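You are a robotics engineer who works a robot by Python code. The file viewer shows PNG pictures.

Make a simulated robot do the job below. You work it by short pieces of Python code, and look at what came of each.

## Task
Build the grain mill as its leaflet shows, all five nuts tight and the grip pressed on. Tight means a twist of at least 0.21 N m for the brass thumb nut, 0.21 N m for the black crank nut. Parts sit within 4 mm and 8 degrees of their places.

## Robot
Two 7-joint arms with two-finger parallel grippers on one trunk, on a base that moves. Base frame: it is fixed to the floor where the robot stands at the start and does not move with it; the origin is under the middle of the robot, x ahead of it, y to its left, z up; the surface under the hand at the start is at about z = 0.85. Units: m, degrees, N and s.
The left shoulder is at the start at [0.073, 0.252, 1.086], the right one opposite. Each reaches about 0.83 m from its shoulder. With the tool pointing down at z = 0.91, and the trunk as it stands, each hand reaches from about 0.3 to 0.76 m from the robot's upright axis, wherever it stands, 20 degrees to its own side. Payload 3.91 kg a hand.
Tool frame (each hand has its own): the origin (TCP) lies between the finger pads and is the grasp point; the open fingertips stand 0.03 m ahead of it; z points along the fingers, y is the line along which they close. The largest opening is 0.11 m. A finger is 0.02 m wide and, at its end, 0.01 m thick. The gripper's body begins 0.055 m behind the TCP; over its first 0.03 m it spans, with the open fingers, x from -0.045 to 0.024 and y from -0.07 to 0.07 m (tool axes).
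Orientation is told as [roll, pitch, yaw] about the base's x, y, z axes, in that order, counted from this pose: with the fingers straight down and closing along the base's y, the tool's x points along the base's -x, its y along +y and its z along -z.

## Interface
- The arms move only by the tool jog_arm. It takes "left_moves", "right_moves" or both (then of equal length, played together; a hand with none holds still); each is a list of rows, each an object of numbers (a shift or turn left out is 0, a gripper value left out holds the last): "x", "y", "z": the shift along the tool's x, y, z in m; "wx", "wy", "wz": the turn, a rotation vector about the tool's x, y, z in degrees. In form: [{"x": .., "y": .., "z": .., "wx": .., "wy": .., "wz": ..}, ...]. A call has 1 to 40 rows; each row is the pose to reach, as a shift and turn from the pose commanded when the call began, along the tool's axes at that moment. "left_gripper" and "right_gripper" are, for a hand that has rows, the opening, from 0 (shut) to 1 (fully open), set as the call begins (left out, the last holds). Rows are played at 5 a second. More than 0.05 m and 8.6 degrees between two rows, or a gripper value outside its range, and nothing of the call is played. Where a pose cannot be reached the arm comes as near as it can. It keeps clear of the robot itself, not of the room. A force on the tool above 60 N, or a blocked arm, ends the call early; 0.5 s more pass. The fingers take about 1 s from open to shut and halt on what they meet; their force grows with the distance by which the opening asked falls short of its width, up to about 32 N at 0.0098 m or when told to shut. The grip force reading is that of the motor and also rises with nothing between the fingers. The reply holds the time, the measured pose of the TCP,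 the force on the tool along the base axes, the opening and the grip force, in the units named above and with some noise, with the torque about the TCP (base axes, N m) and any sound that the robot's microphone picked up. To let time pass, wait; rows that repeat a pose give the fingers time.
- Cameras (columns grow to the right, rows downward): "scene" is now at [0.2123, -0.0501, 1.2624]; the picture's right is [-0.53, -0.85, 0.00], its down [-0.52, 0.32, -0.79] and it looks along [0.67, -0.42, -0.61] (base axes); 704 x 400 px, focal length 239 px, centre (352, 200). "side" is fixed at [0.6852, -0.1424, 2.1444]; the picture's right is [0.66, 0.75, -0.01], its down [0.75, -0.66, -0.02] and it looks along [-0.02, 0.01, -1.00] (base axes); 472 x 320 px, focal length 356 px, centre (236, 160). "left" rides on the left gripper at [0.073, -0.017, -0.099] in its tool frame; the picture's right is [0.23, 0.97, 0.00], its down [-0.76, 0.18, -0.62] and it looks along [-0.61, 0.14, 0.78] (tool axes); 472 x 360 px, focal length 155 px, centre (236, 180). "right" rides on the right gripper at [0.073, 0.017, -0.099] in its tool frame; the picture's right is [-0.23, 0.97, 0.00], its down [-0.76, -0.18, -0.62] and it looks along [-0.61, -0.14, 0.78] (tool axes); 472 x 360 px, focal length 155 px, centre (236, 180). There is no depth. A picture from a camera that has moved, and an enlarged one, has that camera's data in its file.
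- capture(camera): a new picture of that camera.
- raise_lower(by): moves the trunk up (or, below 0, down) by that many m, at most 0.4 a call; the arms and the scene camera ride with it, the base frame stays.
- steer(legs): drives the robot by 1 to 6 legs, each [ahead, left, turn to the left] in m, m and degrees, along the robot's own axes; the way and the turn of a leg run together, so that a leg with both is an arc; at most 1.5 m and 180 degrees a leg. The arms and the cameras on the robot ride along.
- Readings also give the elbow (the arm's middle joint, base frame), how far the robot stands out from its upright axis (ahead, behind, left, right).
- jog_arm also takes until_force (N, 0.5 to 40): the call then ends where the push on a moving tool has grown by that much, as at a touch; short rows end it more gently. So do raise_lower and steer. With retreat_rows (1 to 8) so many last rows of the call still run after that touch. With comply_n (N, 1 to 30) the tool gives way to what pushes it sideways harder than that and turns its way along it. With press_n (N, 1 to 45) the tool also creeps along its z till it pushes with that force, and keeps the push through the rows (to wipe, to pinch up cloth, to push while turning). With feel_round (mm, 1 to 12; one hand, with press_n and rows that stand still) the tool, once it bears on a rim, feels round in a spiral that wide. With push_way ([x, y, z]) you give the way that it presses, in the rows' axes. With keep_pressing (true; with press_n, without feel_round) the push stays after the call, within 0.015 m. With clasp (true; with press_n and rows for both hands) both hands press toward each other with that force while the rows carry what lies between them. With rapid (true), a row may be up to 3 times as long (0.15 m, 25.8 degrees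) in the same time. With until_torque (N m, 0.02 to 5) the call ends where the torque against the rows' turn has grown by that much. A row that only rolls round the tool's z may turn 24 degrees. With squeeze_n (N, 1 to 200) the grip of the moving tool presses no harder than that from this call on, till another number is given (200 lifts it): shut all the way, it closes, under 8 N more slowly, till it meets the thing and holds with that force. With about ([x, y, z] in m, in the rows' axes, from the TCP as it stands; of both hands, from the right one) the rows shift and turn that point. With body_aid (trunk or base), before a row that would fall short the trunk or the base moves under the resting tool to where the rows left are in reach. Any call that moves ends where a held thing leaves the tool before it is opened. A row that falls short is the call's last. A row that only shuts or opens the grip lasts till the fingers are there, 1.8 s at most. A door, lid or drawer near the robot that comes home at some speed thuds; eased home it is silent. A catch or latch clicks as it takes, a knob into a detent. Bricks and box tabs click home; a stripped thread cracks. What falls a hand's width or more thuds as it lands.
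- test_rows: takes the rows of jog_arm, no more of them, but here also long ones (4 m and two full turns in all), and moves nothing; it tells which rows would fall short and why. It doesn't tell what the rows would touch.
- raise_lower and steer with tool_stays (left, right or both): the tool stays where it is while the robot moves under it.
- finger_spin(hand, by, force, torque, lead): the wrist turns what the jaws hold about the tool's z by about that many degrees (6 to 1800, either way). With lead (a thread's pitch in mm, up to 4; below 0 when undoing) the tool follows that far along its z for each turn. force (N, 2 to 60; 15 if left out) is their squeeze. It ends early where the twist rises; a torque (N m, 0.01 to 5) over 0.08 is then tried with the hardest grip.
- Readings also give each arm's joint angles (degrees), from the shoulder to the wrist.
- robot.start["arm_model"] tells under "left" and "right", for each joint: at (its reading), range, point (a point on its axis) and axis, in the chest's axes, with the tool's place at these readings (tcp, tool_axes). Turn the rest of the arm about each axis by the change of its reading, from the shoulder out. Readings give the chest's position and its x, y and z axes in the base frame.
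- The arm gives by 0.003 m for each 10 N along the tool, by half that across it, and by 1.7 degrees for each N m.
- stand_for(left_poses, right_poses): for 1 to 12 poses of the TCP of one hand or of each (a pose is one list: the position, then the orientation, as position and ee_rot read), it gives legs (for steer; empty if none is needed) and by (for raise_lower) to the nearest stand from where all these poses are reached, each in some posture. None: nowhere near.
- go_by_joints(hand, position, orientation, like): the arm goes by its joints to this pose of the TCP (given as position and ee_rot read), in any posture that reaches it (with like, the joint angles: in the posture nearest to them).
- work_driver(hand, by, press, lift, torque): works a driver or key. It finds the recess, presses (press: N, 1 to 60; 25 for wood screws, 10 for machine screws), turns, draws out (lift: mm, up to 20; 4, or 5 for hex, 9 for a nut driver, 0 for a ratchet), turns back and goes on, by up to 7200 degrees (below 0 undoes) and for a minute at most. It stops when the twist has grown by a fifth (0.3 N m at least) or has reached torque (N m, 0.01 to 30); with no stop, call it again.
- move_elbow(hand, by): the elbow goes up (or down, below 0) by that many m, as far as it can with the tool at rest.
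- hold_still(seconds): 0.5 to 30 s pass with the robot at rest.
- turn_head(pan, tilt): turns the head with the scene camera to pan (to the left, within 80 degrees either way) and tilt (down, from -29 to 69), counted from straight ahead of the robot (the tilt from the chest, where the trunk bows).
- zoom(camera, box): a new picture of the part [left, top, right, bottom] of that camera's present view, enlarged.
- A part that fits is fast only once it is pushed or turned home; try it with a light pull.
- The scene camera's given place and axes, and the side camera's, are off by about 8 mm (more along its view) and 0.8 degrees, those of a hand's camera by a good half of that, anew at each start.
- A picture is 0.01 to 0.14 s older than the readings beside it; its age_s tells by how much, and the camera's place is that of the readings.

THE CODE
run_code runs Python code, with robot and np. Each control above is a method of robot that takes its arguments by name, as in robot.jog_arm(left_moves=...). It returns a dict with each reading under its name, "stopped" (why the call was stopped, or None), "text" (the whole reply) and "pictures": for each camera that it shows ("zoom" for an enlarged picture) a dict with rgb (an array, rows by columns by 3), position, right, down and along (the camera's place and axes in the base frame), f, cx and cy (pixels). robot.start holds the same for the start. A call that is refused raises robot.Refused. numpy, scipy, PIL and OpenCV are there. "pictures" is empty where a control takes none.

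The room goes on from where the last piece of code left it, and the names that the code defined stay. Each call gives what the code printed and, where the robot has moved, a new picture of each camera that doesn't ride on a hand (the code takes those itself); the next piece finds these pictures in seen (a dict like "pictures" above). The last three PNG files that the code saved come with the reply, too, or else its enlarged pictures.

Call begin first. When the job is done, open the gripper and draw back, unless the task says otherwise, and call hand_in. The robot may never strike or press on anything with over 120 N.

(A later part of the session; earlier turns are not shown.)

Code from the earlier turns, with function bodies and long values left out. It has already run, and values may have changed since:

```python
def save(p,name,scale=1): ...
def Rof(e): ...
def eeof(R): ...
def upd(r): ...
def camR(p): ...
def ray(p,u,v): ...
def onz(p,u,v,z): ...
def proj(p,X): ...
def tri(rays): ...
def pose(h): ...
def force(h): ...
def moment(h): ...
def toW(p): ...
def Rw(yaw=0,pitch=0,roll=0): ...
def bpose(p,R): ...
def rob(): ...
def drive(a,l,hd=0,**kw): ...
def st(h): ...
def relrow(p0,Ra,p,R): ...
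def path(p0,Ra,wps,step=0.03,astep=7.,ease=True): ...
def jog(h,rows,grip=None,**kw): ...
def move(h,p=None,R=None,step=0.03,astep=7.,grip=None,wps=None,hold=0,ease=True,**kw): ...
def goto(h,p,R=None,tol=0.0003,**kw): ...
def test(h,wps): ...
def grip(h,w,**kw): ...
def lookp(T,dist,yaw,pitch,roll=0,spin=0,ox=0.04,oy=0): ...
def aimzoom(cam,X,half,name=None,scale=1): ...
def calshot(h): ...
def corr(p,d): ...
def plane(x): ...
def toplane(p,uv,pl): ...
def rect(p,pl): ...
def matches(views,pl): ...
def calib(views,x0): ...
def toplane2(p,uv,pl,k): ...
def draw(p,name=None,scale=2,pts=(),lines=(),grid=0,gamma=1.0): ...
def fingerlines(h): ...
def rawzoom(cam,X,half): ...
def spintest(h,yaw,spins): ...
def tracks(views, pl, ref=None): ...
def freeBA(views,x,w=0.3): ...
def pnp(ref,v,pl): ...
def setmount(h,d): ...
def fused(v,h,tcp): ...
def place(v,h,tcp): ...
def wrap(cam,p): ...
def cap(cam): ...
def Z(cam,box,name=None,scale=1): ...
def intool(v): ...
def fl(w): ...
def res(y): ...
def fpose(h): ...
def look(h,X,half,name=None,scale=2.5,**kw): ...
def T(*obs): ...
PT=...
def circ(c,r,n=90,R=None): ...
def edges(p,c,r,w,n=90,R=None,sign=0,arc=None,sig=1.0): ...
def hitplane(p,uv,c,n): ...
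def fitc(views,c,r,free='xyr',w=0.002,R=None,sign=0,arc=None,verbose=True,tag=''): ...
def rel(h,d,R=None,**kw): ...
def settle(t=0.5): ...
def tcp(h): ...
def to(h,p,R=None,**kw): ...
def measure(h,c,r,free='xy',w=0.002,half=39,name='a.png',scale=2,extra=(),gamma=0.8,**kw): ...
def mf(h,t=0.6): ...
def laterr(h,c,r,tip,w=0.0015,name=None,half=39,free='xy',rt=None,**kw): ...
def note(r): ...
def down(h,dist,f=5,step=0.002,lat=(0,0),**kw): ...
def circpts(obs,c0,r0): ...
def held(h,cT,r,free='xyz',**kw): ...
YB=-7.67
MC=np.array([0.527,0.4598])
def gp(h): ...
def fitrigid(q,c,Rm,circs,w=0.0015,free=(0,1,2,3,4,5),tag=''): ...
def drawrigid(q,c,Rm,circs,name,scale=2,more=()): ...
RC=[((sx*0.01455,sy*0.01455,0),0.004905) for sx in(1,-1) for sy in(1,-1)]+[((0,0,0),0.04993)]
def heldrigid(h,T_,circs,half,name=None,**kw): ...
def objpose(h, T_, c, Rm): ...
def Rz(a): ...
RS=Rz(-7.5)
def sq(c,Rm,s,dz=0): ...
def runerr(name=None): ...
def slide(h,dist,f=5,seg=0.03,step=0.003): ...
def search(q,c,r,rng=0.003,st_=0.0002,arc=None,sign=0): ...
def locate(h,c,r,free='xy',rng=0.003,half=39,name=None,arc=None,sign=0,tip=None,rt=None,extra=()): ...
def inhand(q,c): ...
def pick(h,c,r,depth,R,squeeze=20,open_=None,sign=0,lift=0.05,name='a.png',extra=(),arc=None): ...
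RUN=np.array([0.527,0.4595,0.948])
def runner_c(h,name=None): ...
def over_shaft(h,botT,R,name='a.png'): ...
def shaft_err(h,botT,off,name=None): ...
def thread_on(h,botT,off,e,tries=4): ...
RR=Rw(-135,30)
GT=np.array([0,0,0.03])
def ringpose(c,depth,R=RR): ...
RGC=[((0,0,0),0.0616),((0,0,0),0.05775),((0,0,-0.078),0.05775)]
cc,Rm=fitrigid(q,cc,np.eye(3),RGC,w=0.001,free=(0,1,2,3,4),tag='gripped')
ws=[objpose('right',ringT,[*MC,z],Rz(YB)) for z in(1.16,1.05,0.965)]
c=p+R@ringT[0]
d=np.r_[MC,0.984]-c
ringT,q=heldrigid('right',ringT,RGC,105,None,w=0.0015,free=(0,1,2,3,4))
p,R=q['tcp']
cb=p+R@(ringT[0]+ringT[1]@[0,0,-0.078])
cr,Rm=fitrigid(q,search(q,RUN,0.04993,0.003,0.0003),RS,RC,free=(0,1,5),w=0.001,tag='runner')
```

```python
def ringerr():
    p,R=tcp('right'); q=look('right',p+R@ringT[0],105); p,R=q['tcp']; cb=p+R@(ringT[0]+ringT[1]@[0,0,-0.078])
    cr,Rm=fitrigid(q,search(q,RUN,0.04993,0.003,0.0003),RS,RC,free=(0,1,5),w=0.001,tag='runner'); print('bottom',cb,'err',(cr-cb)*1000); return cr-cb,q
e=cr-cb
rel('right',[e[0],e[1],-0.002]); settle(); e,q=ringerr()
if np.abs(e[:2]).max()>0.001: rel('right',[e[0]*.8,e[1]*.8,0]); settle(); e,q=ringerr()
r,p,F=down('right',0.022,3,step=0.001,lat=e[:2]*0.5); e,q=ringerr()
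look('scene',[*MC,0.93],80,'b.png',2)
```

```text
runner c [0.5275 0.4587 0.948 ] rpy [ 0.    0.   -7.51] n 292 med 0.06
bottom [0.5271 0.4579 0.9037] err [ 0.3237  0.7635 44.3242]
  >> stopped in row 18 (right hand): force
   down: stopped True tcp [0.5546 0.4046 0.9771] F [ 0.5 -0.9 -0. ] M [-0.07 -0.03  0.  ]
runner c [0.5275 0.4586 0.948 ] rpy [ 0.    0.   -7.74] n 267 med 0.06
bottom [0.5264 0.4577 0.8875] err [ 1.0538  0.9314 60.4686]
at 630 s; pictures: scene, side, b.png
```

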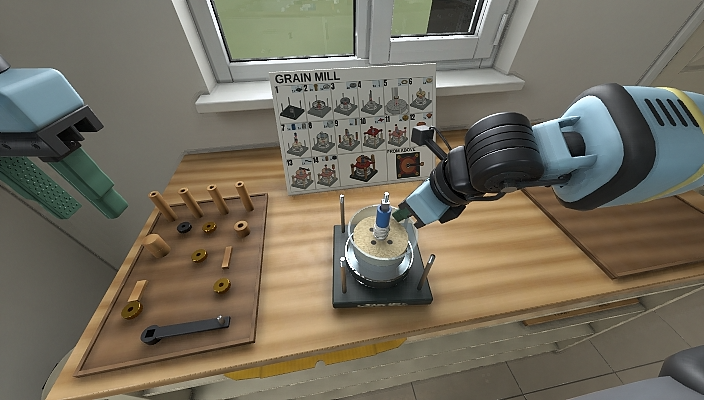

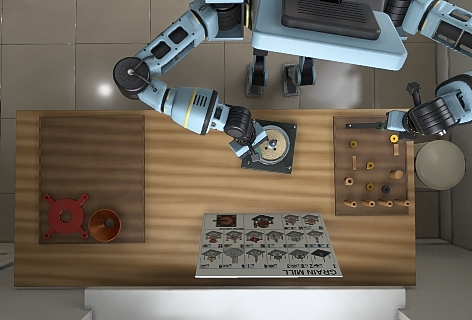

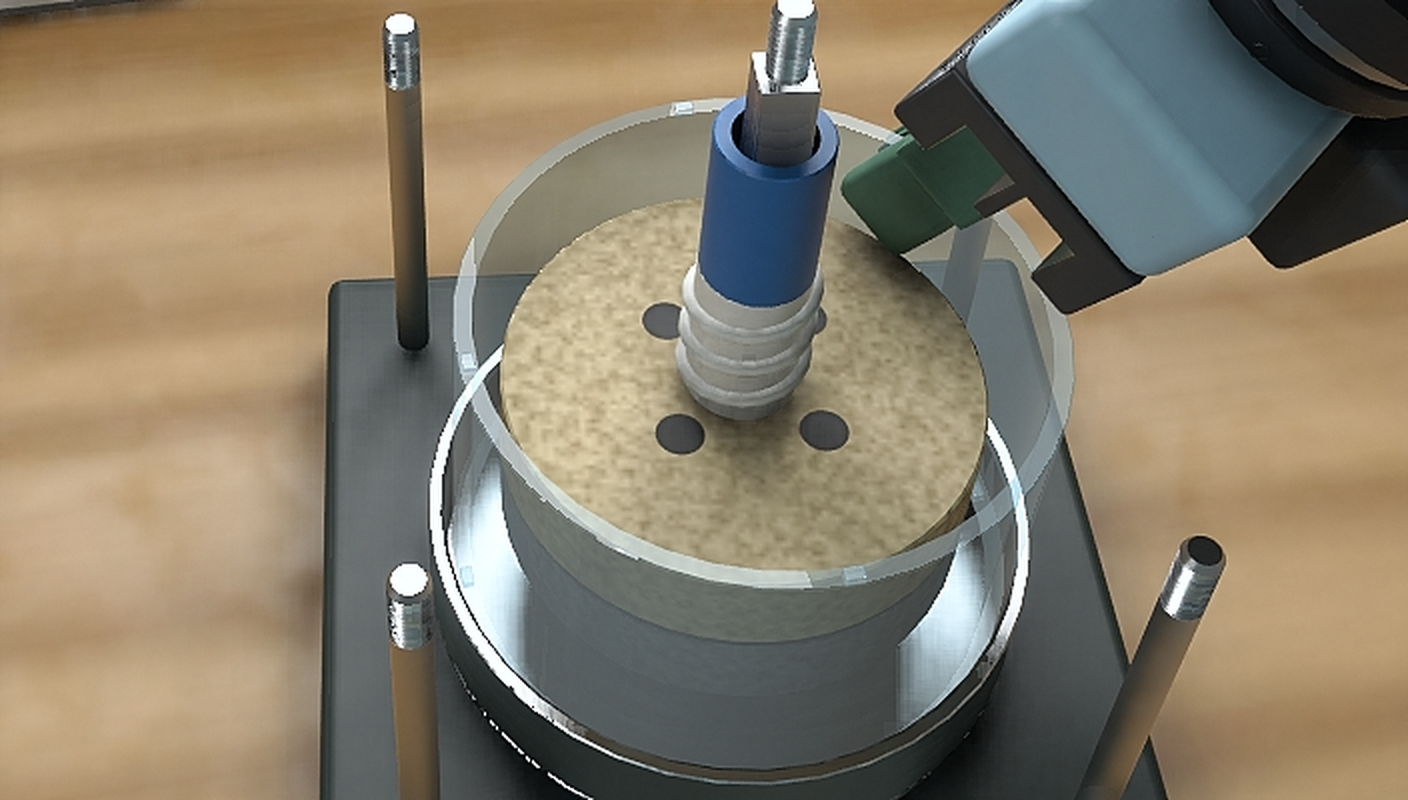

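```python
rel('right',[0.0005,0.0005,0.0012]); settle()
grip('right',0,squeeze_n=2); settle(1.0); st('right')
grip('right',0.014); settle(1)
rel('right',[0,0,0.03],step=0.008); settle()
q=look('right',[*MC,0.957],105); cc=search(q,[*MC,0.9575],0.0616,0.003,0.0004); cc,Rm=fitrigid(q,cc,np.eye(3),RGC[:2],w=0.001,free=(0,1,2,3,4),tag='ring placed')
cr,_=fitrigid(q,search(q,RUN,0.04993,0.003,0.0003),RS,RC,free=(0,1,2,5),w=0.001,tag='runner')
drawrigid(q,cc,Rm,RGC[:2],'a.png')
rel('right',[0,0,0.14],step=0.02); grip('right',0.05,squeeze_n=200)
move('right',wps=[([0.50,0.33,1.16],Rw(-90,10)),([0.50,0.26,1.15],Rw(0))])
look('scene',[*MC,0.93],80,'b.png',2)
```

```text
right p [0.5565 0.4064 0.9776] rpy [   0.4   30.5 -142.6] F [-0.1 -0.3  0.9] M [-0.02  0.02 -0.03] w 0.0047 gf 3.5 j [134.2, 52.5, -104.5, 126.9, -103.8, 59.2, 42.8]
ring placed c [0.5288 0.4591 0.9572] rpy [-0.4   0.11 -0.  ] n 301 med 0.05
runner c [0.5266 0.4606 0.9478] rpy [ 0.    0.   -6.86] n 287 med 0.05
at 645 s; pictures: scene, side, a.png, b.png
```

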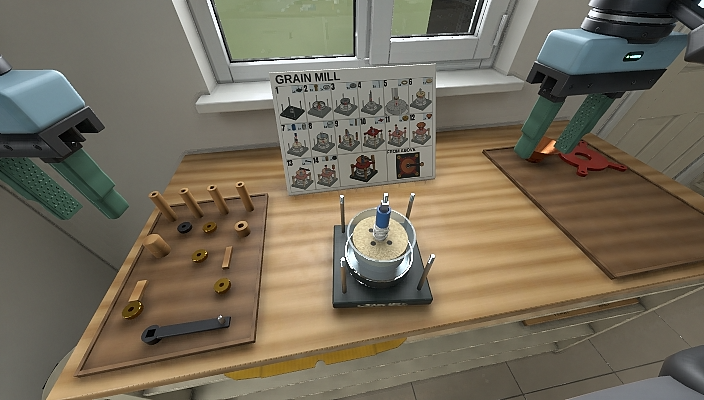

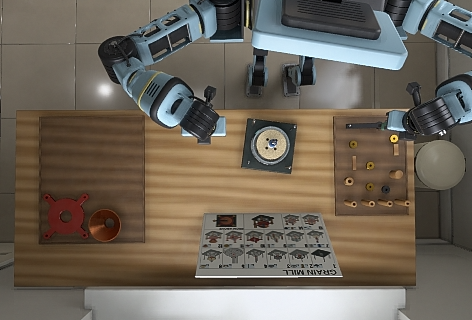

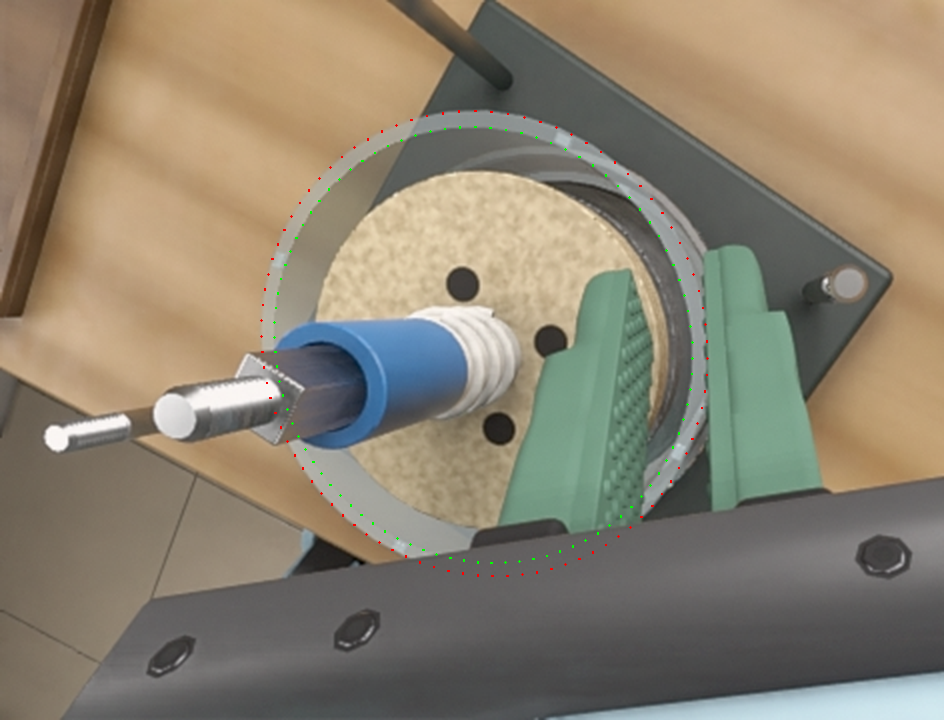

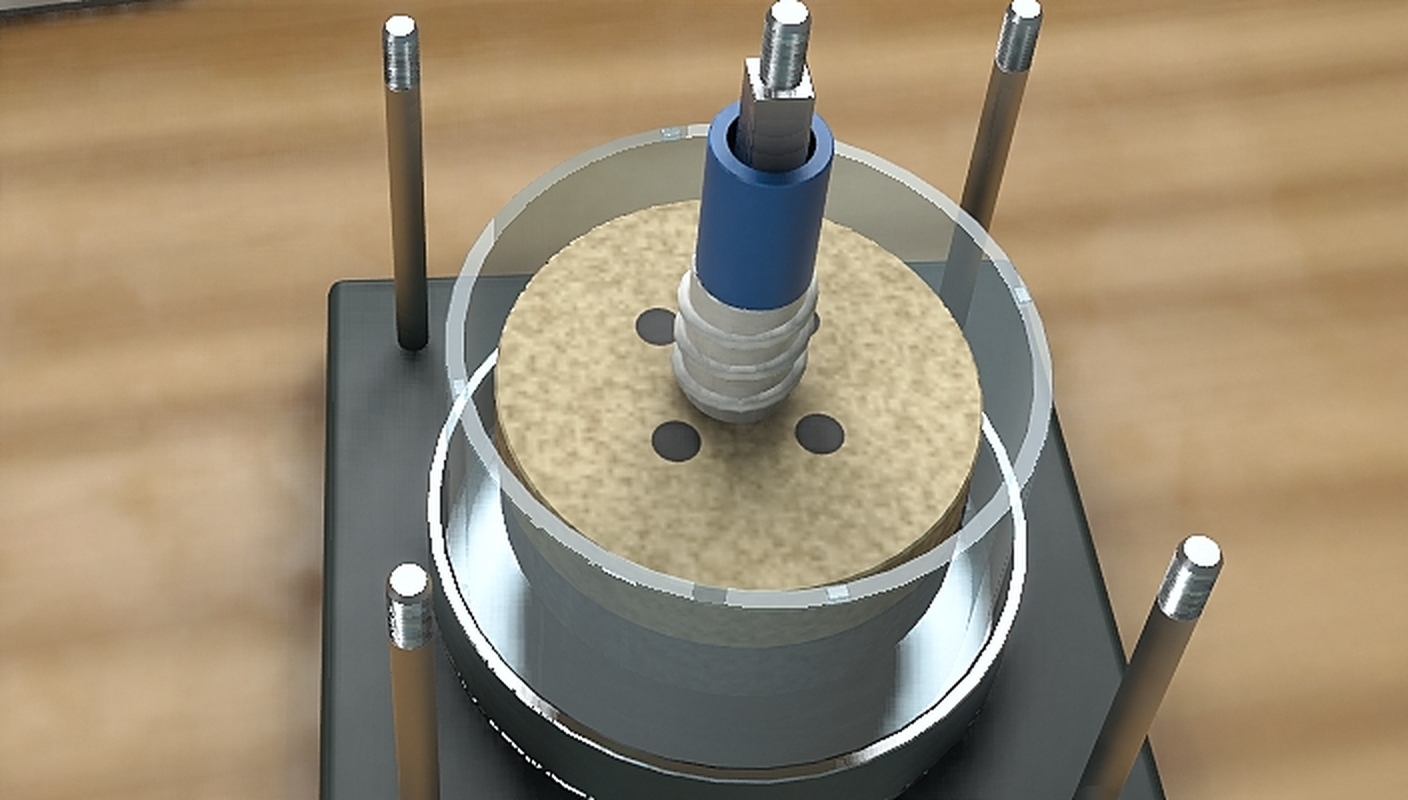

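```python
drive(0.085,0.47); upd(robot.turn_head(pan=15,tilt=48))
def rodpos(sx,sy): return np.r_[np.array([0.5273,0.4600])+(Rz(YB)@[sx*0.0678,sy*0.0678,0])[:2],0.9837]
RODS=dict(fr=rodpos(1,-1),fl=rodpos(1,1),nr=rodpos(-1,-1),nl=rodpos(-1,1)); print(RODS)
for k,c in RODS.items(): print(k,test('left',[([c[0],c[1],1.17],Rw(YB)),([c[0],c[1],0.965],Rw(YB))]))
for k in('sp1','sp4'): c=PT[k]; print(k,test('left',[([c[0],c[1],1.10],Rw(0)),([c[0],c[1],0.945],Rw(0))]))
c=np.array([0.7296,0.7377,0.940])
move('left',[c[0],c[1],1.08],Rw(0),grip=0.036/0.11); to('left',[c[0],c[1],1.0],Rw(0),step=0.02); settle(); st('left')
c,r,e,q=locate('left',c,0.0045,'xyr',sign=1,name='a.png',extra=[(-0.082,0.0098),(0,0.0098)])
```

```text
drive None [0.0869 0.4743 0.1   ]
{'fr': array([0.5854, 0.3838, 0.9837]), 'fl': array([0.6035, 0.5181, 0.9837]), 'nr': array([0.4511, 0.4019, 0.9837]), 'nl': array([0.4692, 0.5362, 0.9837])}
fr left hand would fall short: row 1 (row 1: the arm would meet the robot's body; short by 0.004 m and 0.0 degrees; another posture of the arm reaches the last pose; with body_aid the robot looks for a place from which the rows are in reach)
fl every row is in reach
nr every row is in reach
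nl every row is in reach
sp1 every row is in reach
sp4 every row is in reach
left p [0.7293 0.7388 0.9992] rpy [ 0.2 -0.1  0.2] F [ 0.3 -0.2  0.2] M [-0.03  0.   -0.03] w 0.0355 gf 0.1 j [129.1, 29.4, -101.1, 59.9, 101.1, -90.3, 29.7]
  c [0.7298 0.7373 0.94  ] d 9.09 good 90 tool [-0.26 -1.91 59.1 ] err [  0.4   -1.72 -59.11]
at 653 s; pictures: scene, side, a.png
```

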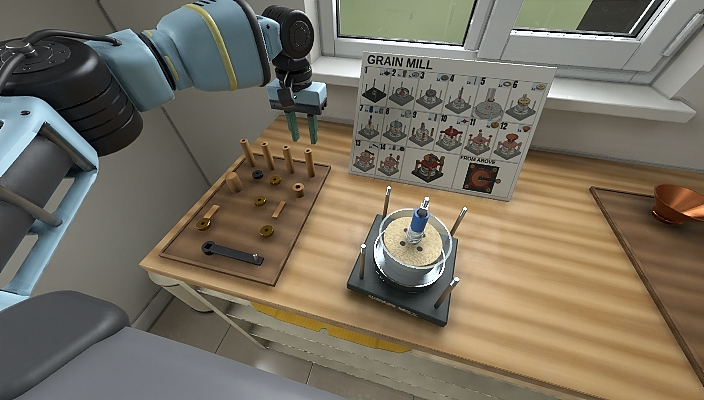

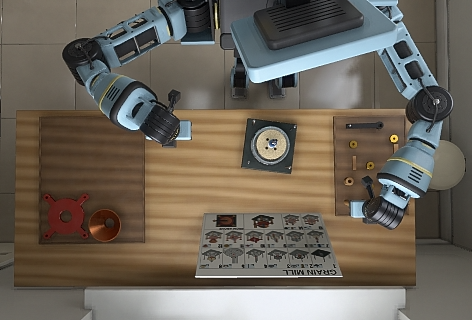

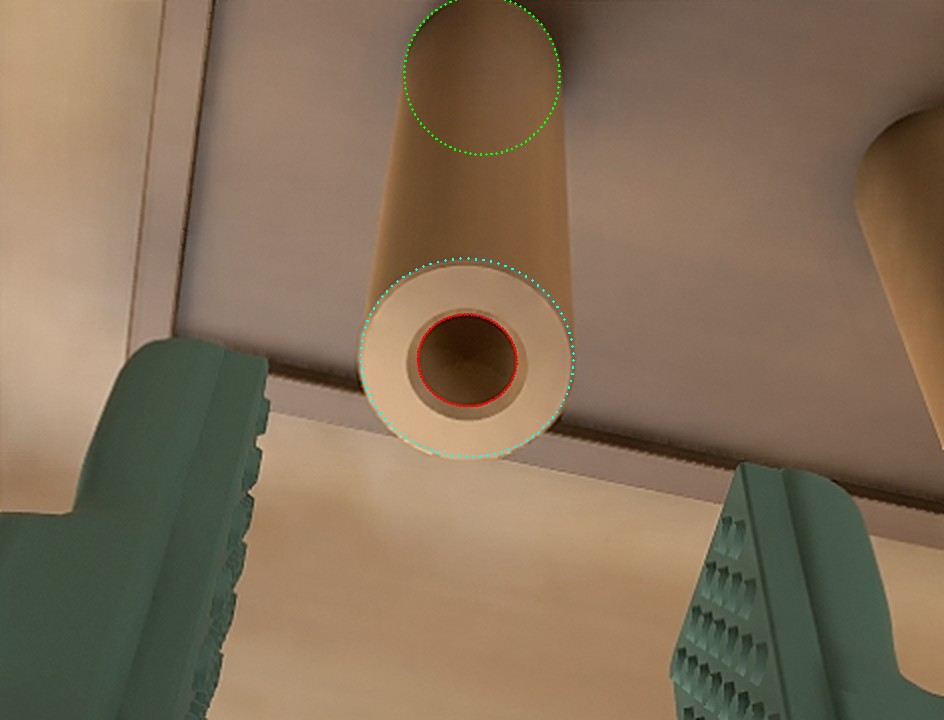

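```python
def foot(h,topT,L,r,name=None):
    p,R=tcp(h); b=topT+[0,0,L]; yaw=np.degrees(np.arctan2(R[1,0],R[0,0]))
    c,_,e,q=locate(h,p+R@b,r,rng=0.0015,arc=[(yaw-75,yaw+75)],name=name); return inhand(q,c)
def pickspacer(k):
    c=np.r_[PT[k][:2],0.939]
    move('left',[c[0],c[1],1.08],Rw(0),grip=0.036/0.11); to('left',[c[0],c[1],1.0],Rw(0),step=0.02); settle()
    t=pick('left',c,0.00455,0.019,Rw(0),open_=0.034,sign=1,lift=0.04,name=None)
    b=foot('left',t,0.0805,0.0098,'a.png'); print('foot',b*1000); return t,b+[0,0,0.0005]
def over_rod(h,k,botT,R,dz=0.045,name='b.png'):
    c=RODS[k]; to(h,c+[0,0,dz]-R@botT,R,step=0.02); settle(); st(h)
    ct,_,e,q=locate(h,c,0.003,tip=botT,name=name); return ct,e
t,botT=pickspacer('sp1')
move('left',wps=[([0.70,0.73,1.16],Rw(0)),([*RODS['fl'][:2]+[0.01,0.02],1.16],Rw(YB))])
ct,e=over_rod('left','fl',botT,Rw(YB))
```

```text
c [0.7305 0.737  0.939 ] d 9.10 good 90 tool [ 0.23  0.61 62.  ] err [  0.06   0.48 -62.  ]
  c [0.7304 0.7376 0.939 ] d 9.10 good 90 tool [-0.87  0.38 35.02] err [  0.7    0.37 -35.02]
   down: stopped False tcp [0.7303 0.7384 0.9493] F [0.2 0.1 0.5] M [ 0.01 -0.02 -0.01]
  c [0.7302 0.7373 0.939 ] d 9.10 good 90 tool [ 0.03 -1.08 10.25] err [ -0.09  -1.09 -10.25]
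  c [0.7302 0.7373 0.939 ] d 9.10 good 90 tool [ 0.03 -1.05 10.3 ] err [ -0.08  -1.05 -10.3 ]
  c [0.7305 0.7367 0.939 ] d 9.10 good 90 tool [-0.51  0.13 10.08] err [  0.47   0.14 -10.09]
left p [0.7306 0.736  0.9489] rpy [ 0.   0.3 -0.1] F [-0.7 -0.6  0.3] M [0. 0. 0.] w 0.0192 gf 17.9 j [123.0, 29.5, -100.1, 60.2, 98.1, -86.4, 29.8]
  c [0.7306 0.7364 0.939 ] d 9.10 good 86 tool [-0.54 -0.13 10.03] err [  0.49  -0.13 -10.03]
  c [0.7309 0.736  0.9798] d 9.10 good 90 tool [-0.55 -0.12 10.03] err [  0.5   -0.13 -10.03]
left p [0.7294 0.736  0.9906] rpy [ 0.   0.3 -0.1] F [-0.3  1.2  0.2] M [-0.03  0.02  0.02] w 0.0192 gf 18.5 j [126.0, 28.9, -98.3, 58.9, 98.7, -90.8, 29.2]
  c [0.7304 0.7363 0.8993] d 19.60 good 37 tool [-0.38  0.21 90.53] err [ -0.06   0.16 -90.53]
foot [-0.3808  0.2148 90.5313]
left p [0.6019 0.5179 1.1224] rpy [ 0.  -0.3 -7.8] F [-0.4  0.   0.6] M [-0.02 -0.03  0.  ] w 0.0192 gf 18.4 j [140.1, 15.0, -91.4, 79.4, 110.7, -98.1, 57.7]
  c [0.605  0.5185 0.9837] d 6.00 good 90 tool [ -1.81  -0.11 138.81] err [  1.64  -0.58 -47.77]
at 672 s; pictures: scene, side, a.png, b.png
```

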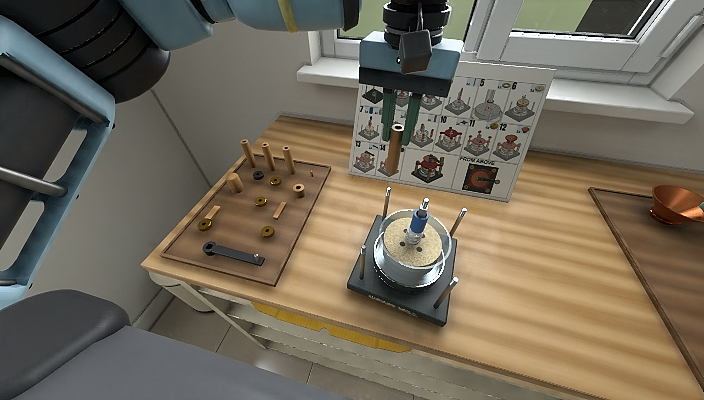

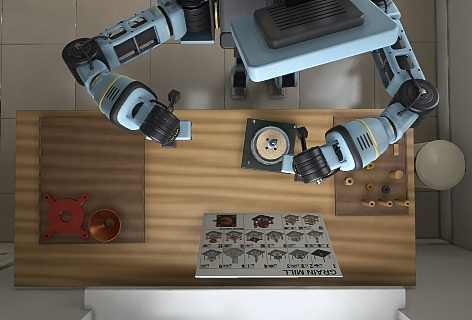

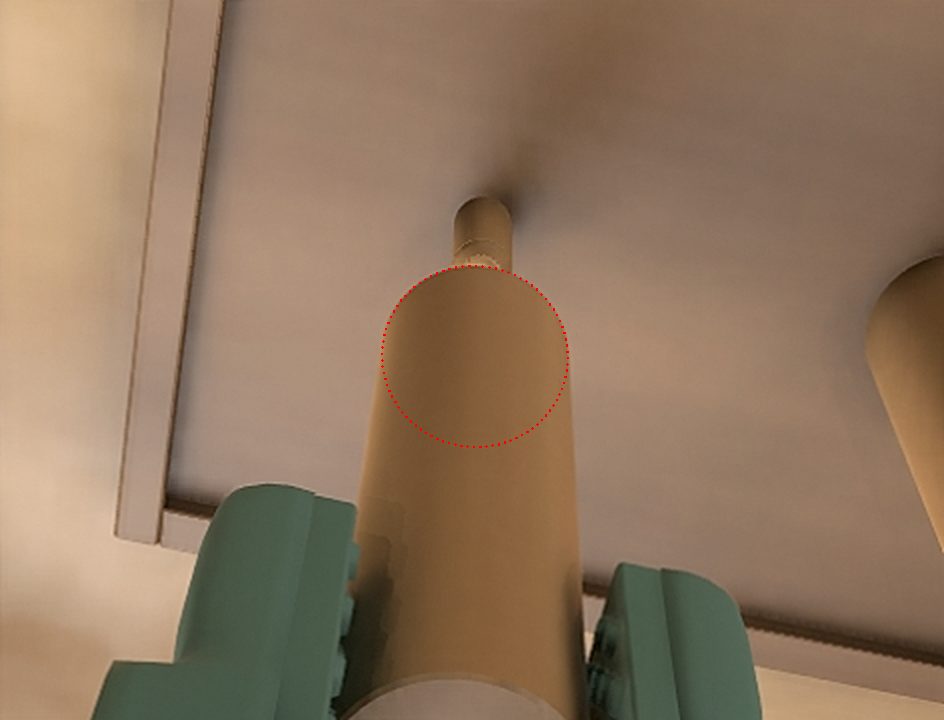

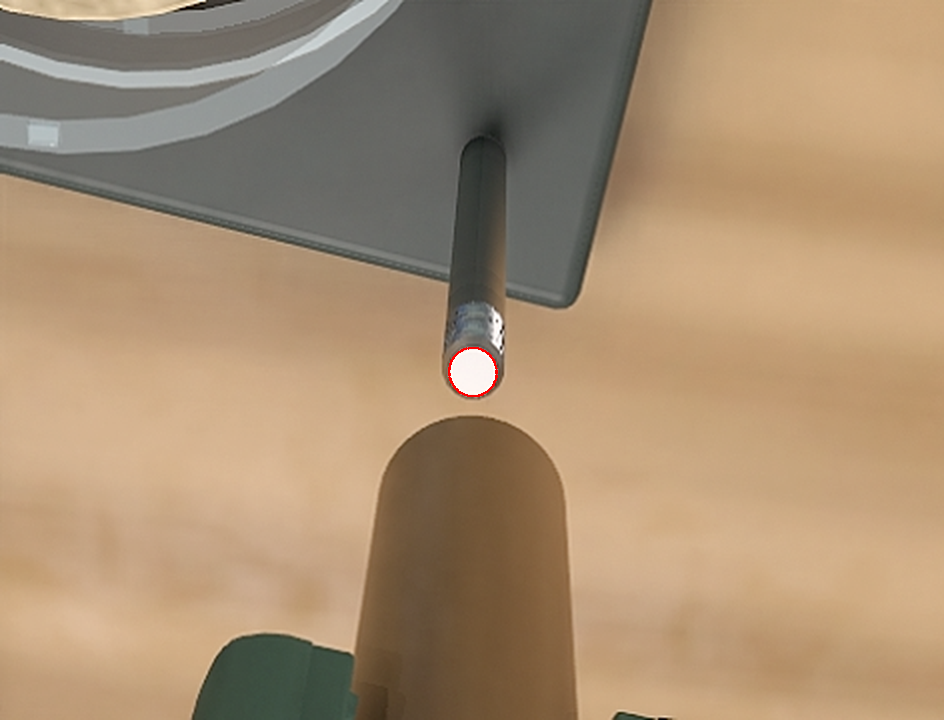

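```python
def rodfoot(h,c,name=None):
    p,R=pose(h); yaw=np.degrees(np.arctan2(R[1,0],R[0,0]))
    cf,_,e,q=locate(h,np.r_[c[:2],0.877],0.0039,rng=0.002,arc=[(yaw-95,yaw+95)],name=name,sign=1); return cf,q
def put_spacer(k,botT,ct,e,h='left'):
    cf,q=rodfoot(h,ct); off=ct-cf; print('top-foot',off*1000)
    def err(name=None):
        cf,q=rodfoot(h,ct,name); p,R=q['tcp']; e=cf+off-(p+R@botT); print('   err',(e*1000).round(2)); return e
    rel(h,[e[0],e[1],e[2]+0.005],step=0.012); settle(); e=err()
    ok=False
    for i in range(4):
        r,p,F=down(h,-e[2]+0.008,3,step=0.001,lat=e[:2]*0.8); e=err('a.png')
        if not r['stopped']: ok=True;break
        rel(h,[e[0]*0.7,e[1]*0.7,0.003]); settle(); e=err()
    if not ok: return False
    p,R=tcp(h); zb=(p+R@botT)[2]
    r,p,F=slide(h,zb-0.877-0.006,6,seg=0.035)
    if not r['stopped']: r,p,F=down(h,0.012,5,step=0.001)
    print('bottom',p[2]-botT[2]); return p[2]-botT[2]<0.880
print(put_spacer('fl',botT,ct,e))
look('scene',[*MC,0.95],90,'b.png',1.5)
```

```text
c [0.6047 0.5186 0.877 ] d 7.80 good 41 tool [ -0.83   0.01 245.51] err [   2.18   -0.41 -245.5 ]
top-foot [  0.3688  -0.121  106.7   ]
  c [0.6043 0.5191 0.877 ] d 7.80 good 41 tool [  0.15   0.25 202.01] err [   1.      0.03 -202.  ]
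   err [ 0.46 -0.14 -4.28]
   down: stopped False tcp [0.6036 0.5192 1.067 ] F [-0.2 -0.  -0.2] M [-0.02  0.01 -0.02]
  c [0.6042 0.5187 0.877 ] d 7.80 good 42 tool [  0.55  -0.33 190.04] err [   0.66   -0.49 -190.04]
   err [ 0.02 -0.66  7.69]
   down: stopped False tcp [0.6034 0.5176 1.0328] F [-1.1 -0.   0.5] M [-0.03  0.09  0.02]
   down: stopped False tcp [0.6046 0.5193 0.9974] F [-0.1 -0.1 -0.3] M [ 0.01  0.02 -0.02]
   down: stopped False tcp [0.6038 0.5189 0.9741] F [-0.  -0.1 -0.2] M [ 0.    0.01 -0.03]
  >> stopped in row 9 (left hand): force
   down: stopped True tcp [0.6043 0.5184 0.9679] F [-0.5  0.1 -0.1] M [-0.03  0.03  0.  ]
bottom 0.8768489632490089
True
at 691 s; pictures: scene, side, a.png, b.png
```

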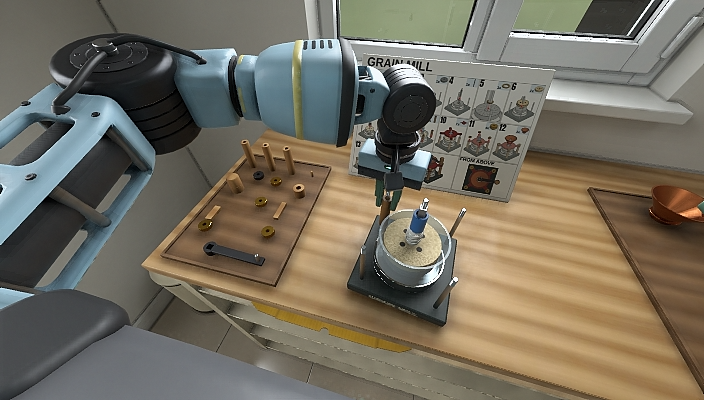

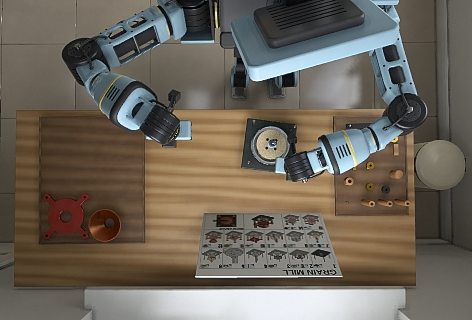

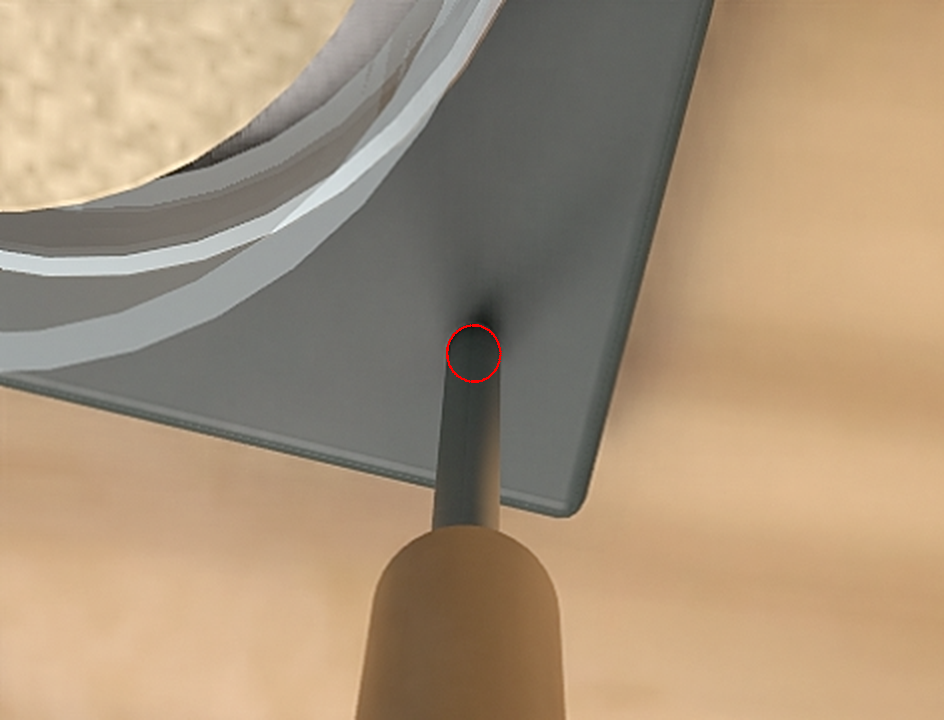

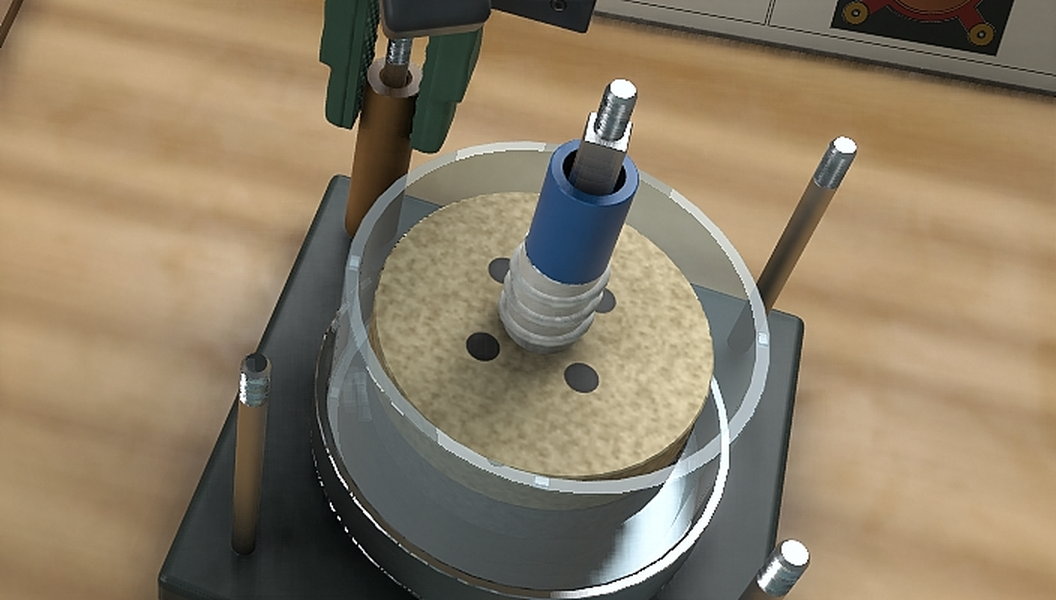

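```python
import io,contextlib
def release_up(h,w,dz=0.15):
    grip(h,w); rel(h,[0,0,0.06],step=0.015); rel(h,[0,0,dz-0.06])
release_up('left',0.030)
move('left',[0.68,0.80,1.11],Rw(0))
t,botT=pickspacer('sp4')
move('left',wps=[([0.71,0.90,1.14],Rw(0)),([*RODS['nl'][:2]+[0,0.03],1.14],Rw(YB))])
ct,e=over_rod('left','nl',botT,Rw(YB),name=None)
ok=put_spacer('nl',botT,ct,e); print(ok)
look('scene',[*MC,0.95],90,'b.png',1.5)
```

```text
c [0.7294 0.9172 0.939 ] d 9.10 good 90 tool [-0.48  1.88 61.04] err [  0.85   1.64 -61.04]
  c [0.7291 0.9163 0.939 ] d 9.10 good 90 tool [ 0.03 -0.04 35.34] err [ -0.01   0.02 -35.34]
   down: stopped False tcp [0.7269 0.9192 0.9499] F [-0.  -0.3 -0. ] M [0.02 0.01 0.02]
  c [0.7285 0.9177 0.939 ] d 9.10 good 90 tool [-1.63 -1.58 10.9 ] err [  1.62  -1.56 -10.91]
  c [0.7292 0.9171 0.939 ] d 9.10 good 90 tool [-0.48  0.21 11.45] err [  0.48   0.23 -11.45]
left p [0.7291 0.9172 0.9503] rpy [0.1 0.  0. ] F [-0.2 -0.3  0.6] M [-0.01  0.06  0.  ] w 0.0192 gf 17.8 j [122.8, 39.9, -100.9, 46.2, 98.0, -87.5, 5.6]
  c [0.7293 0.917  0.939 ] d 9.10 good 90 tool [-0.54  0.11 11.5 ] err [  0.54   0.13 -11.5 ]
  c [0.7292 0.9152 0.9794] d 9.10 good 90 tool [-0.54  0.1  11.5 ] err [  0.54   0.12 -11.5 ]
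left p [0.7288 0.9147 0.9905] rpy [0.1 0.  0. ] F [ 0.3 -0.3  0. ] M [ 0.    0.03 -0.01] w 0.0192 gf 18.7 j [126.2, 39.3, -99.5, 45.1, 97.4, -92.0, 5.4]
  c [0.7283 0.9151 0.8989] d 19.60 good 37 tool [ 0.42 -0.11 92.  ] err [ -0.4    0.02 -92.  ]
foot [ 0.4172 -0.1073 92.0003]
left p [0.4718 0.5383 1.1217] rpy [ 0.2 -0.2 -8.1] F [-0.1  0.2 -0.9] M [ 0.02  0.02 -0.01] w 0.0192 gf 18.0 j [146.5, 25.3, -90.2, 110.3, 118.9, -92.4, 77.4]
  c [0.4698 0.5368 0.9837] d 6.00 good 90 tool [  1.65  -2.13 137.7 ] err [ -1.38  -1.71 -45.21]
  c [0.4686 0.5372 0.877 ] d 7.80 good 29 tool [  3.07  -2.26 244.4 ] err [  -2.72   -1.14 -244.41]
top-foot [  1.1499  -0.3587 106.7   ]
  c [0.4693 0.5362 0.877 ] d 7.80 good 39 tool [  1.38  -1.46 205.11] err [  -0.97   -0.93 -205.11]
   err [ 0.33 -1.38 -5.91]
   down: stopped False tcp [0.4701 0.5365 1.0701] F [ 0.3 -0.1 -0.1] M [ 0.01  0.03 -0.01]
  c [0.4697 0.537  0.877 ] d 7.80 good 45 tool [  0.85  -0.09 193.1 ] err [  -0.4     0.53 -193.1 ]
   err [ 0.96 -0.02  6.1 ]
   down: stopped False tcp [0.4709 0.5369 1.0329] F [-0.   0.3  0. ] M [-0.01 -0.02  0.02]
   down: stopped False tcp [0.471  0.5364 0.9976] F [-0.9 -0.5 -0. ] M [-0.    0.04  0.  ]
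   down: stopped False tcp [0.4706 0.5368 0.9751] F [-2.8  2.   0.6] M [-0.    0.05  0.  ]
  >> stopped in row 10 (left hand): force
   down: stopped True tcp [0.4706 0.5362 0.9678] F [0.1 0.1 0. ] M [ 0.01 -0.02  0.  ]
bottom 0.8753484714072267
True
at 737 s; pictures: scene, side, a.png, b.png
```

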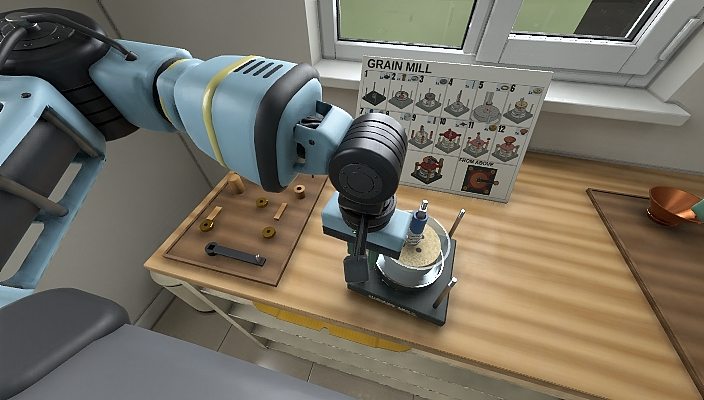

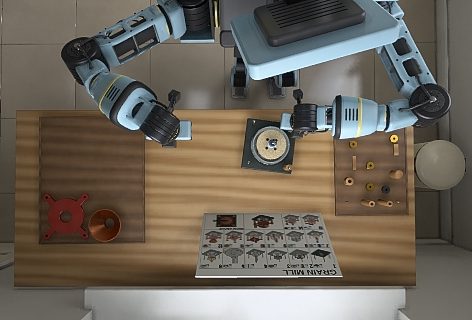

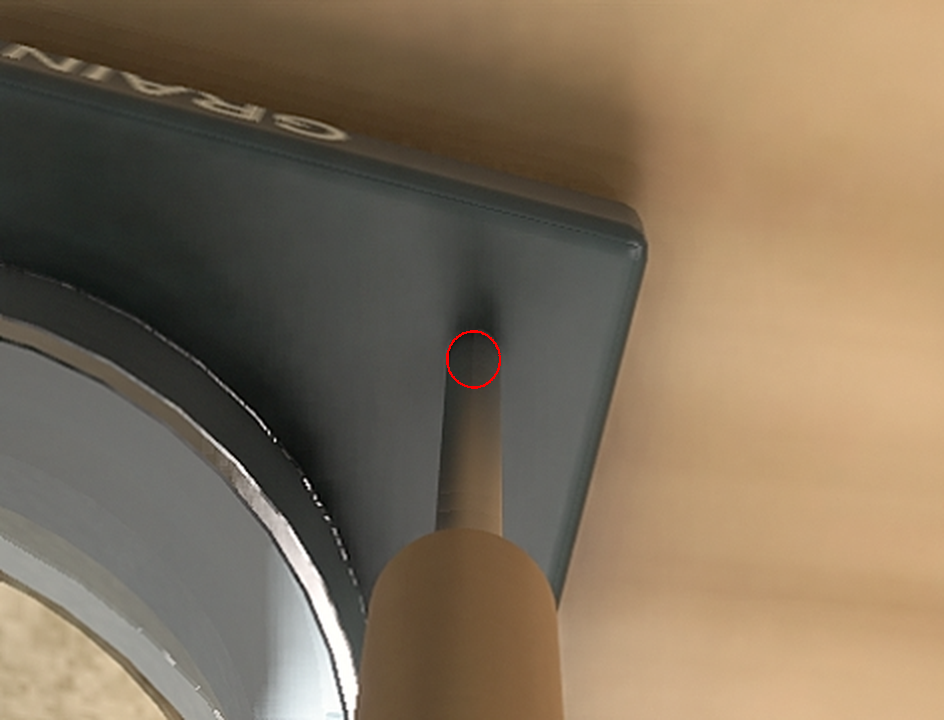

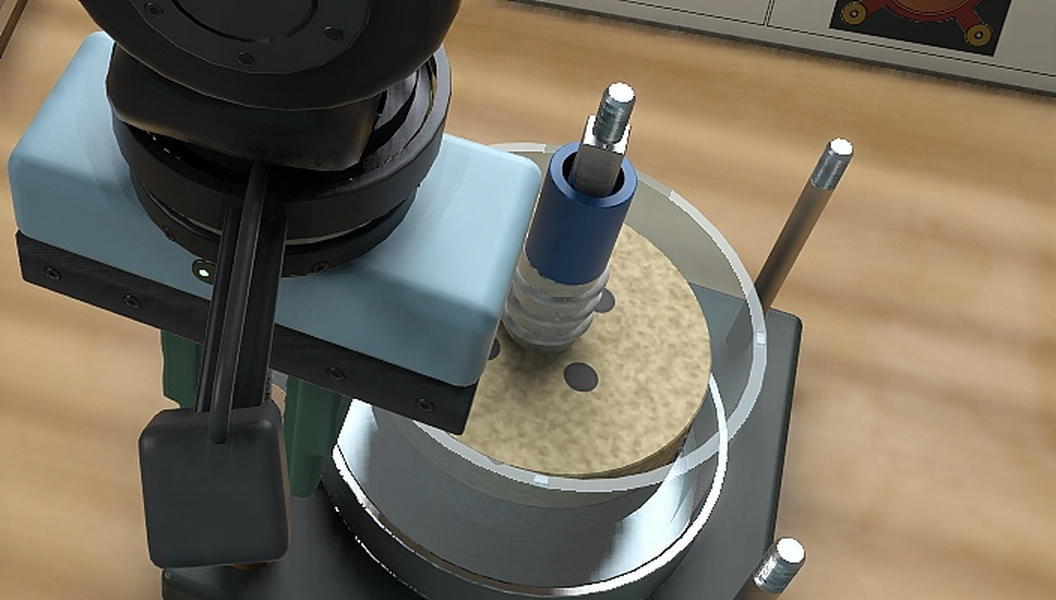

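```python
release_up('left',0.030)
move('left',[0.66,0.80,1.11],Rw(0))
t,botT=pickspacer('sp3')
move('left',wps=[([0.71,0.85,1.14],Rw(0)),([0.62,0.68,1.15],Rw(YB))])
drive(0.085,0.39)
c=RODS['fr']; print(test('left',[([c[0]+0.03,c[1],1.14],Rw(YB)),([c[0],c[1],0.965],Rw(YB))]))
move('left',wps=[([0.625,0.52,1.14],Rw(YB)),([0.60,0.385,1.14],Rw(YB))])
ct,e=over_rod('left','fr',botT,Rw(YB),name=None)
ok=put_spacer('fr',botT,ct,e); print(ok)
look('scene',[*MC,0.95],90,'a.png',1.5)
```

```text
c [0.7291 0.8577 0.939 ] d 9.10 good 90 tool [-2.75 -0.31 62.64] err [  2.46  -0.53 -62.65]
  c [0.7292 0.8581 0.939 ] d 9.10 good 90 tool [-0.33 -0.87 34.38] err [  0.38  -0.73 -34.38]
   down: stopped False tcp [0.7294 0.857  0.9482] F [-0.1 -0.  -0.3] M [ 0.03 -0.02 -0.03]
  c [0.729  0.8567 0.939 ] d 9.10 good 90 tool [ 0.35 -0.3   9.21] err [-0.34 -0.26 -9.21]
left p [0.7283 0.8567 0.9484] rpy [ 0.3 -0.1  0. ] F [ 0.2  0.1 -0.5] M [ 0.05 -0.02  0.02] w 0.019 gf 18.0 j [121.9, 38.1, -100.3, 53.9, 97.2, -86.5, 15.0]
  c [0.729  0.8571 0.939 ] d 9.10 good 88 tool [0.32 0.02 9.32] err [-0.32  0.06 -9.32]
  c [0.7293 0.8561 0.9802] d 9.10 good 90 tool [0.32 0.01 9.32] err [-0.3   0.04 -9.32]
left p [0.7292 0.8559 0.9889] rpy [ 0.3 -0.1  0. ] F [-0.5 -0.  -0.7] M [ 0.01 -0.02  0.02] w 0.019 gf 18.0 j [125.2, 37.7, -98.6, 53.2, 97.2, -91.0, 14.9]
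  c [0.7287 0.8559 0.8997] d 19.60 good 35 tool [ 1.01 -0.47 89.81] err [ -0.89  -0.15 -89.82]
foot [ 1.0143 -0.4723 89.8133]
drive None [0.0779 0.3905 0.    ]
every row is in reach
left p [0.5862 0.3859 1.1176] rpy [ 0.   0.4 -7.4] F [ 1.1 -0.6 -0.6] M [0.04 0.   0.  ] w 0.019 gf 17.8 j [138.8, 8.0, -91.8, 76.0, 111.4, -96.6, 61.5]
  c [0.5854 0.3846 0.9837] d 6.00 good 90 tool [  0.05  -1.45 133.99] err [  0.52  -1.14 -43.68]
  c [0.585  0.3846 0.877 ] d 7.80 good 43 tool [ -0.25  -1.23 240.69] err [  -1.61   -1.47 -240.68]
top-foot [  0.4328  -0.0854 106.7   ]
  c [0.5849 0.385  0.877 ] d 7.80 good 45 tool [  0.73   0.29 205.07] err [  -2.01    0.41 -205.06]
   err [ 0.07  0.65 -8.06]
   down: stopped False tcp [0.5878 0.3844 1.0663] F [ 0.1  0.1 -0.2] M [-0.04  0.05 -0.01]
  c [0.5866 0.3838 0.877 ] d 7.80 good 44 tool [  0.03  -0.71 189.35] err [  -1.15   -0.67 -189.35]
   err [ 0.84 -0.43  7.66]
   down: stopped False tcp [0.5869 0.384  1.0296] F [-0.1 -0.3  0.1] M [-0.01 -0.05  0.  ]
   down: stopped False tcp [0.587  0.3846 0.9949] F [-2.5 -0.5  0.5] M [0.   0.07 0.01]
   down: stopped False tcp [0.5872 0.3832 0.9716] F [-2.9 -0.6  0.2] M [-0.01  0.02  0.  ]
  >> stopped in row 9 (left hand): force
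   down: stopped True tcp [0.5868 0.384  0.9667] F [ 0.2 -0.  -0. ] M [-0.01  0.01 -0.03]
bottom 0.8763451433121634
True
at 785 s; pictures: scene, side, a.png
```

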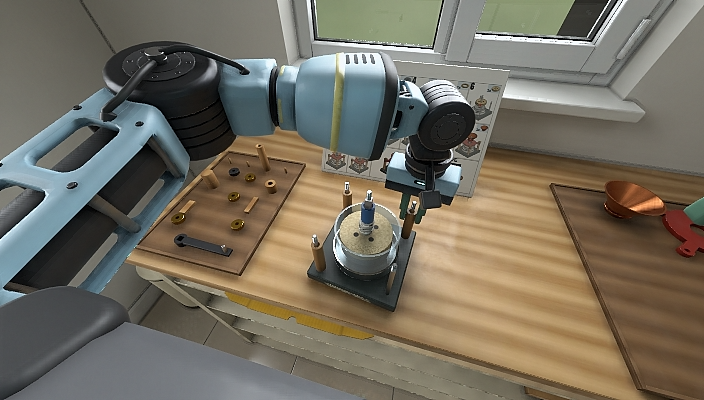

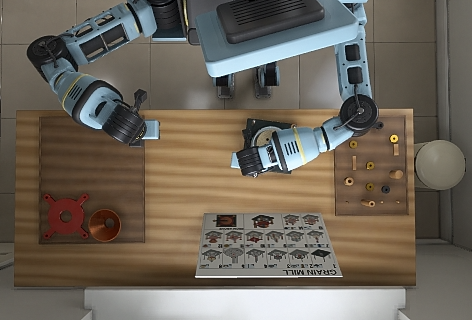

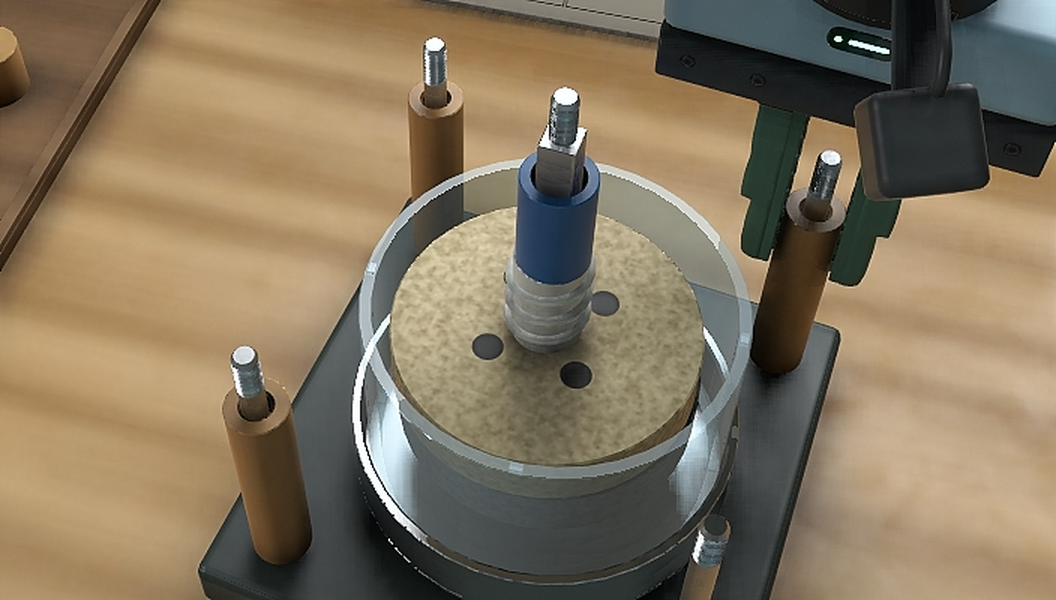

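```python
release_up('left',0.030,0.16)
move('left',wps=[([0.62,0.52,1.13],Rw(0)),([0.66,0.76,1.11],Rw(0))])
c=PT['sp2']; t_=test('left',[([c[0],c[1],1.14],Rw(0)),([c[0],c[1],0.945],Rw(0))]); print(t_)
c=RODS['nr']; t2_=test('left',[([0.47,0.55,1.17],Rw(YB)),([c[0],c[1],1.17],Rw(YB)),([c[0],c[1],0.965],Rw(YB))]); print(t2_)
assert t_.startswith('every')
t,botT=pickspacer('sp2')
move('left',wps=[([0.71,0.79,1.12],Rw(0)),([0.55,0.66,1.17],Rw(YB))])
if t2_.startswith('every'):
    move('left',wps=[([0.46,0.54,1.17],Rw(YB)),([c[0],c[1],1.17],Rw(YB))])
    ct,e=over_rod('left','nr',botT,Rw(YB),name=None)
    ok=put_spacer('nr',botT,ct,e); print(ok)
look('scene',[*MC,0.95],90,'a.png',1.5)
```

```text
every row is in reach
every row is in reach
  c [0.7284 0.7976 0.939 ] d 9.10 good 90 tool [-0.07  0.06 61.4 ] err [ -0.06  -0.06 -61.4 ]
  c [0.7293 0.797  0.939 ] d 9.10 good 90 tool [ 0.41 -0.37 33.78] err [ -0.51  -0.22 -33.78]
   down: stopped False tcp [0.7287 0.7971 0.9511] F [ 0.1 -0.  -0.3] M [ 0.01 -0.01 -0.01]
  c [0.7291 0.7979 0.939 ] d 9.10 good 90 tool [-0.43  0.78 12.15] err [  0.39   0.84 -12.14]
  c [0.7301 0.7974 0.939 ] d 9.10 good 90 tool [-1.17 -0.08 12.97] err [  1.13  -0.02 -12.97]
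left p [0.7292 0.7973 0.952 ] rpy [ 0.3 -0.2  0.3] F [-0.3 -0.1 -0.4] M [-0.01  0.    0.02] w 0.019 gf 17.7 j [120.6, 38.3, -99.4, 49.9, 96.6, -86.8, 11.3]
  c [0.73   0.7973 0.939 ] d 9.10 good 90 tool [-0.47  0.09 12.95] err [  0.51   0.16 -12.95]
  c [0.731  0.798  0.9776] d 9.10 good 90 tool [-0.48  0.08 12.95] err [  0.52   0.16 -12.95]
left p [0.7302 0.7981 0.991 ] rpy [ 0.3 -0.2  0.3] F [-0.5 -0.5 -1.2] M [ 0.    0.01 -0.01] w 0.019 gf 18.0 j [123.7, 37.6, -97.9, 48.2, 96.3, -91.1, 10.4]
  c [0.7303 0.7978 0.8971] d 19.60 good 36 tool [ 0.49 -0.46 93.44] err [ -0.18   0.03 -93.44]
foot [ 0.4923 -0.4581 93.4415]
left p [0.4517 0.4024 1.1224] rpy [-0.2 -0.2 -7.8] F [ 0.1  0.2 -0.3] M [-0.01  0.02 -0.05] w 0.019 gf 18.3 j [145.9, 17.0, -90.7, 107.8, 119.2, -88.8, 82.5]
  c [0.4521 0.4011 0.9837] d 6.00 good 90 tool [  0.85  -0.56 138.75] err [ -0.23  -0.22 -44.81]
  c [0.4509 0.4015 0.877 ] d 7.80 good 28 tool [  2.46   0.03 245.45] err [  -1.66   -0.57 -245.45]
top-foot [  1.1806  -0.3953 106.7   ]
  c [0.451 0.402 0.877] d 7.80 good 39 tool [  1.87  -1.14 206.4 ] err [  -1.39   -1.57 -206.4 ]
   err [ 0.06 -1.26 -5.76]
   down: stopped False tcp [0.451  0.4026 1.0683] F [-0.2 -0.2 -0.3] M [0.01 0.02 0.  ]
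  c [0.4512 0.4023 0.877 ] d 7.80 good 46 tool [  0.61   0.4  191.32] err [   0.12   -0.24 -191.32]
   err [1.52 0.11 9.32]
   down: stopped False tcp [0.4503 0.403  1.0338] F [ 0.2 -0.4 -0.3] M [-0.02 -0.01  0.03]
   down: stopped False tcp [0.4524 0.4027 0.9979] F [-0.1 -0.4 -0.3] M [ 0.01 -0.   -0.02]
   down: stopped False tcp [0.4515 0.4027 0.9781] F [ 0.3 -0.2 -0.4] M [ 0.03 -0.02  0.03]
  >> stopped in row 9 (left hand): force
   down: stopped True tcp [0.4521 0.4032 0.9694] F [-1.5 -3.   0.1] M [ 0.    0.03 -0.01]
bottom 0.875489380661727
True
at 833 s; pictures: scene, side, a.png
```

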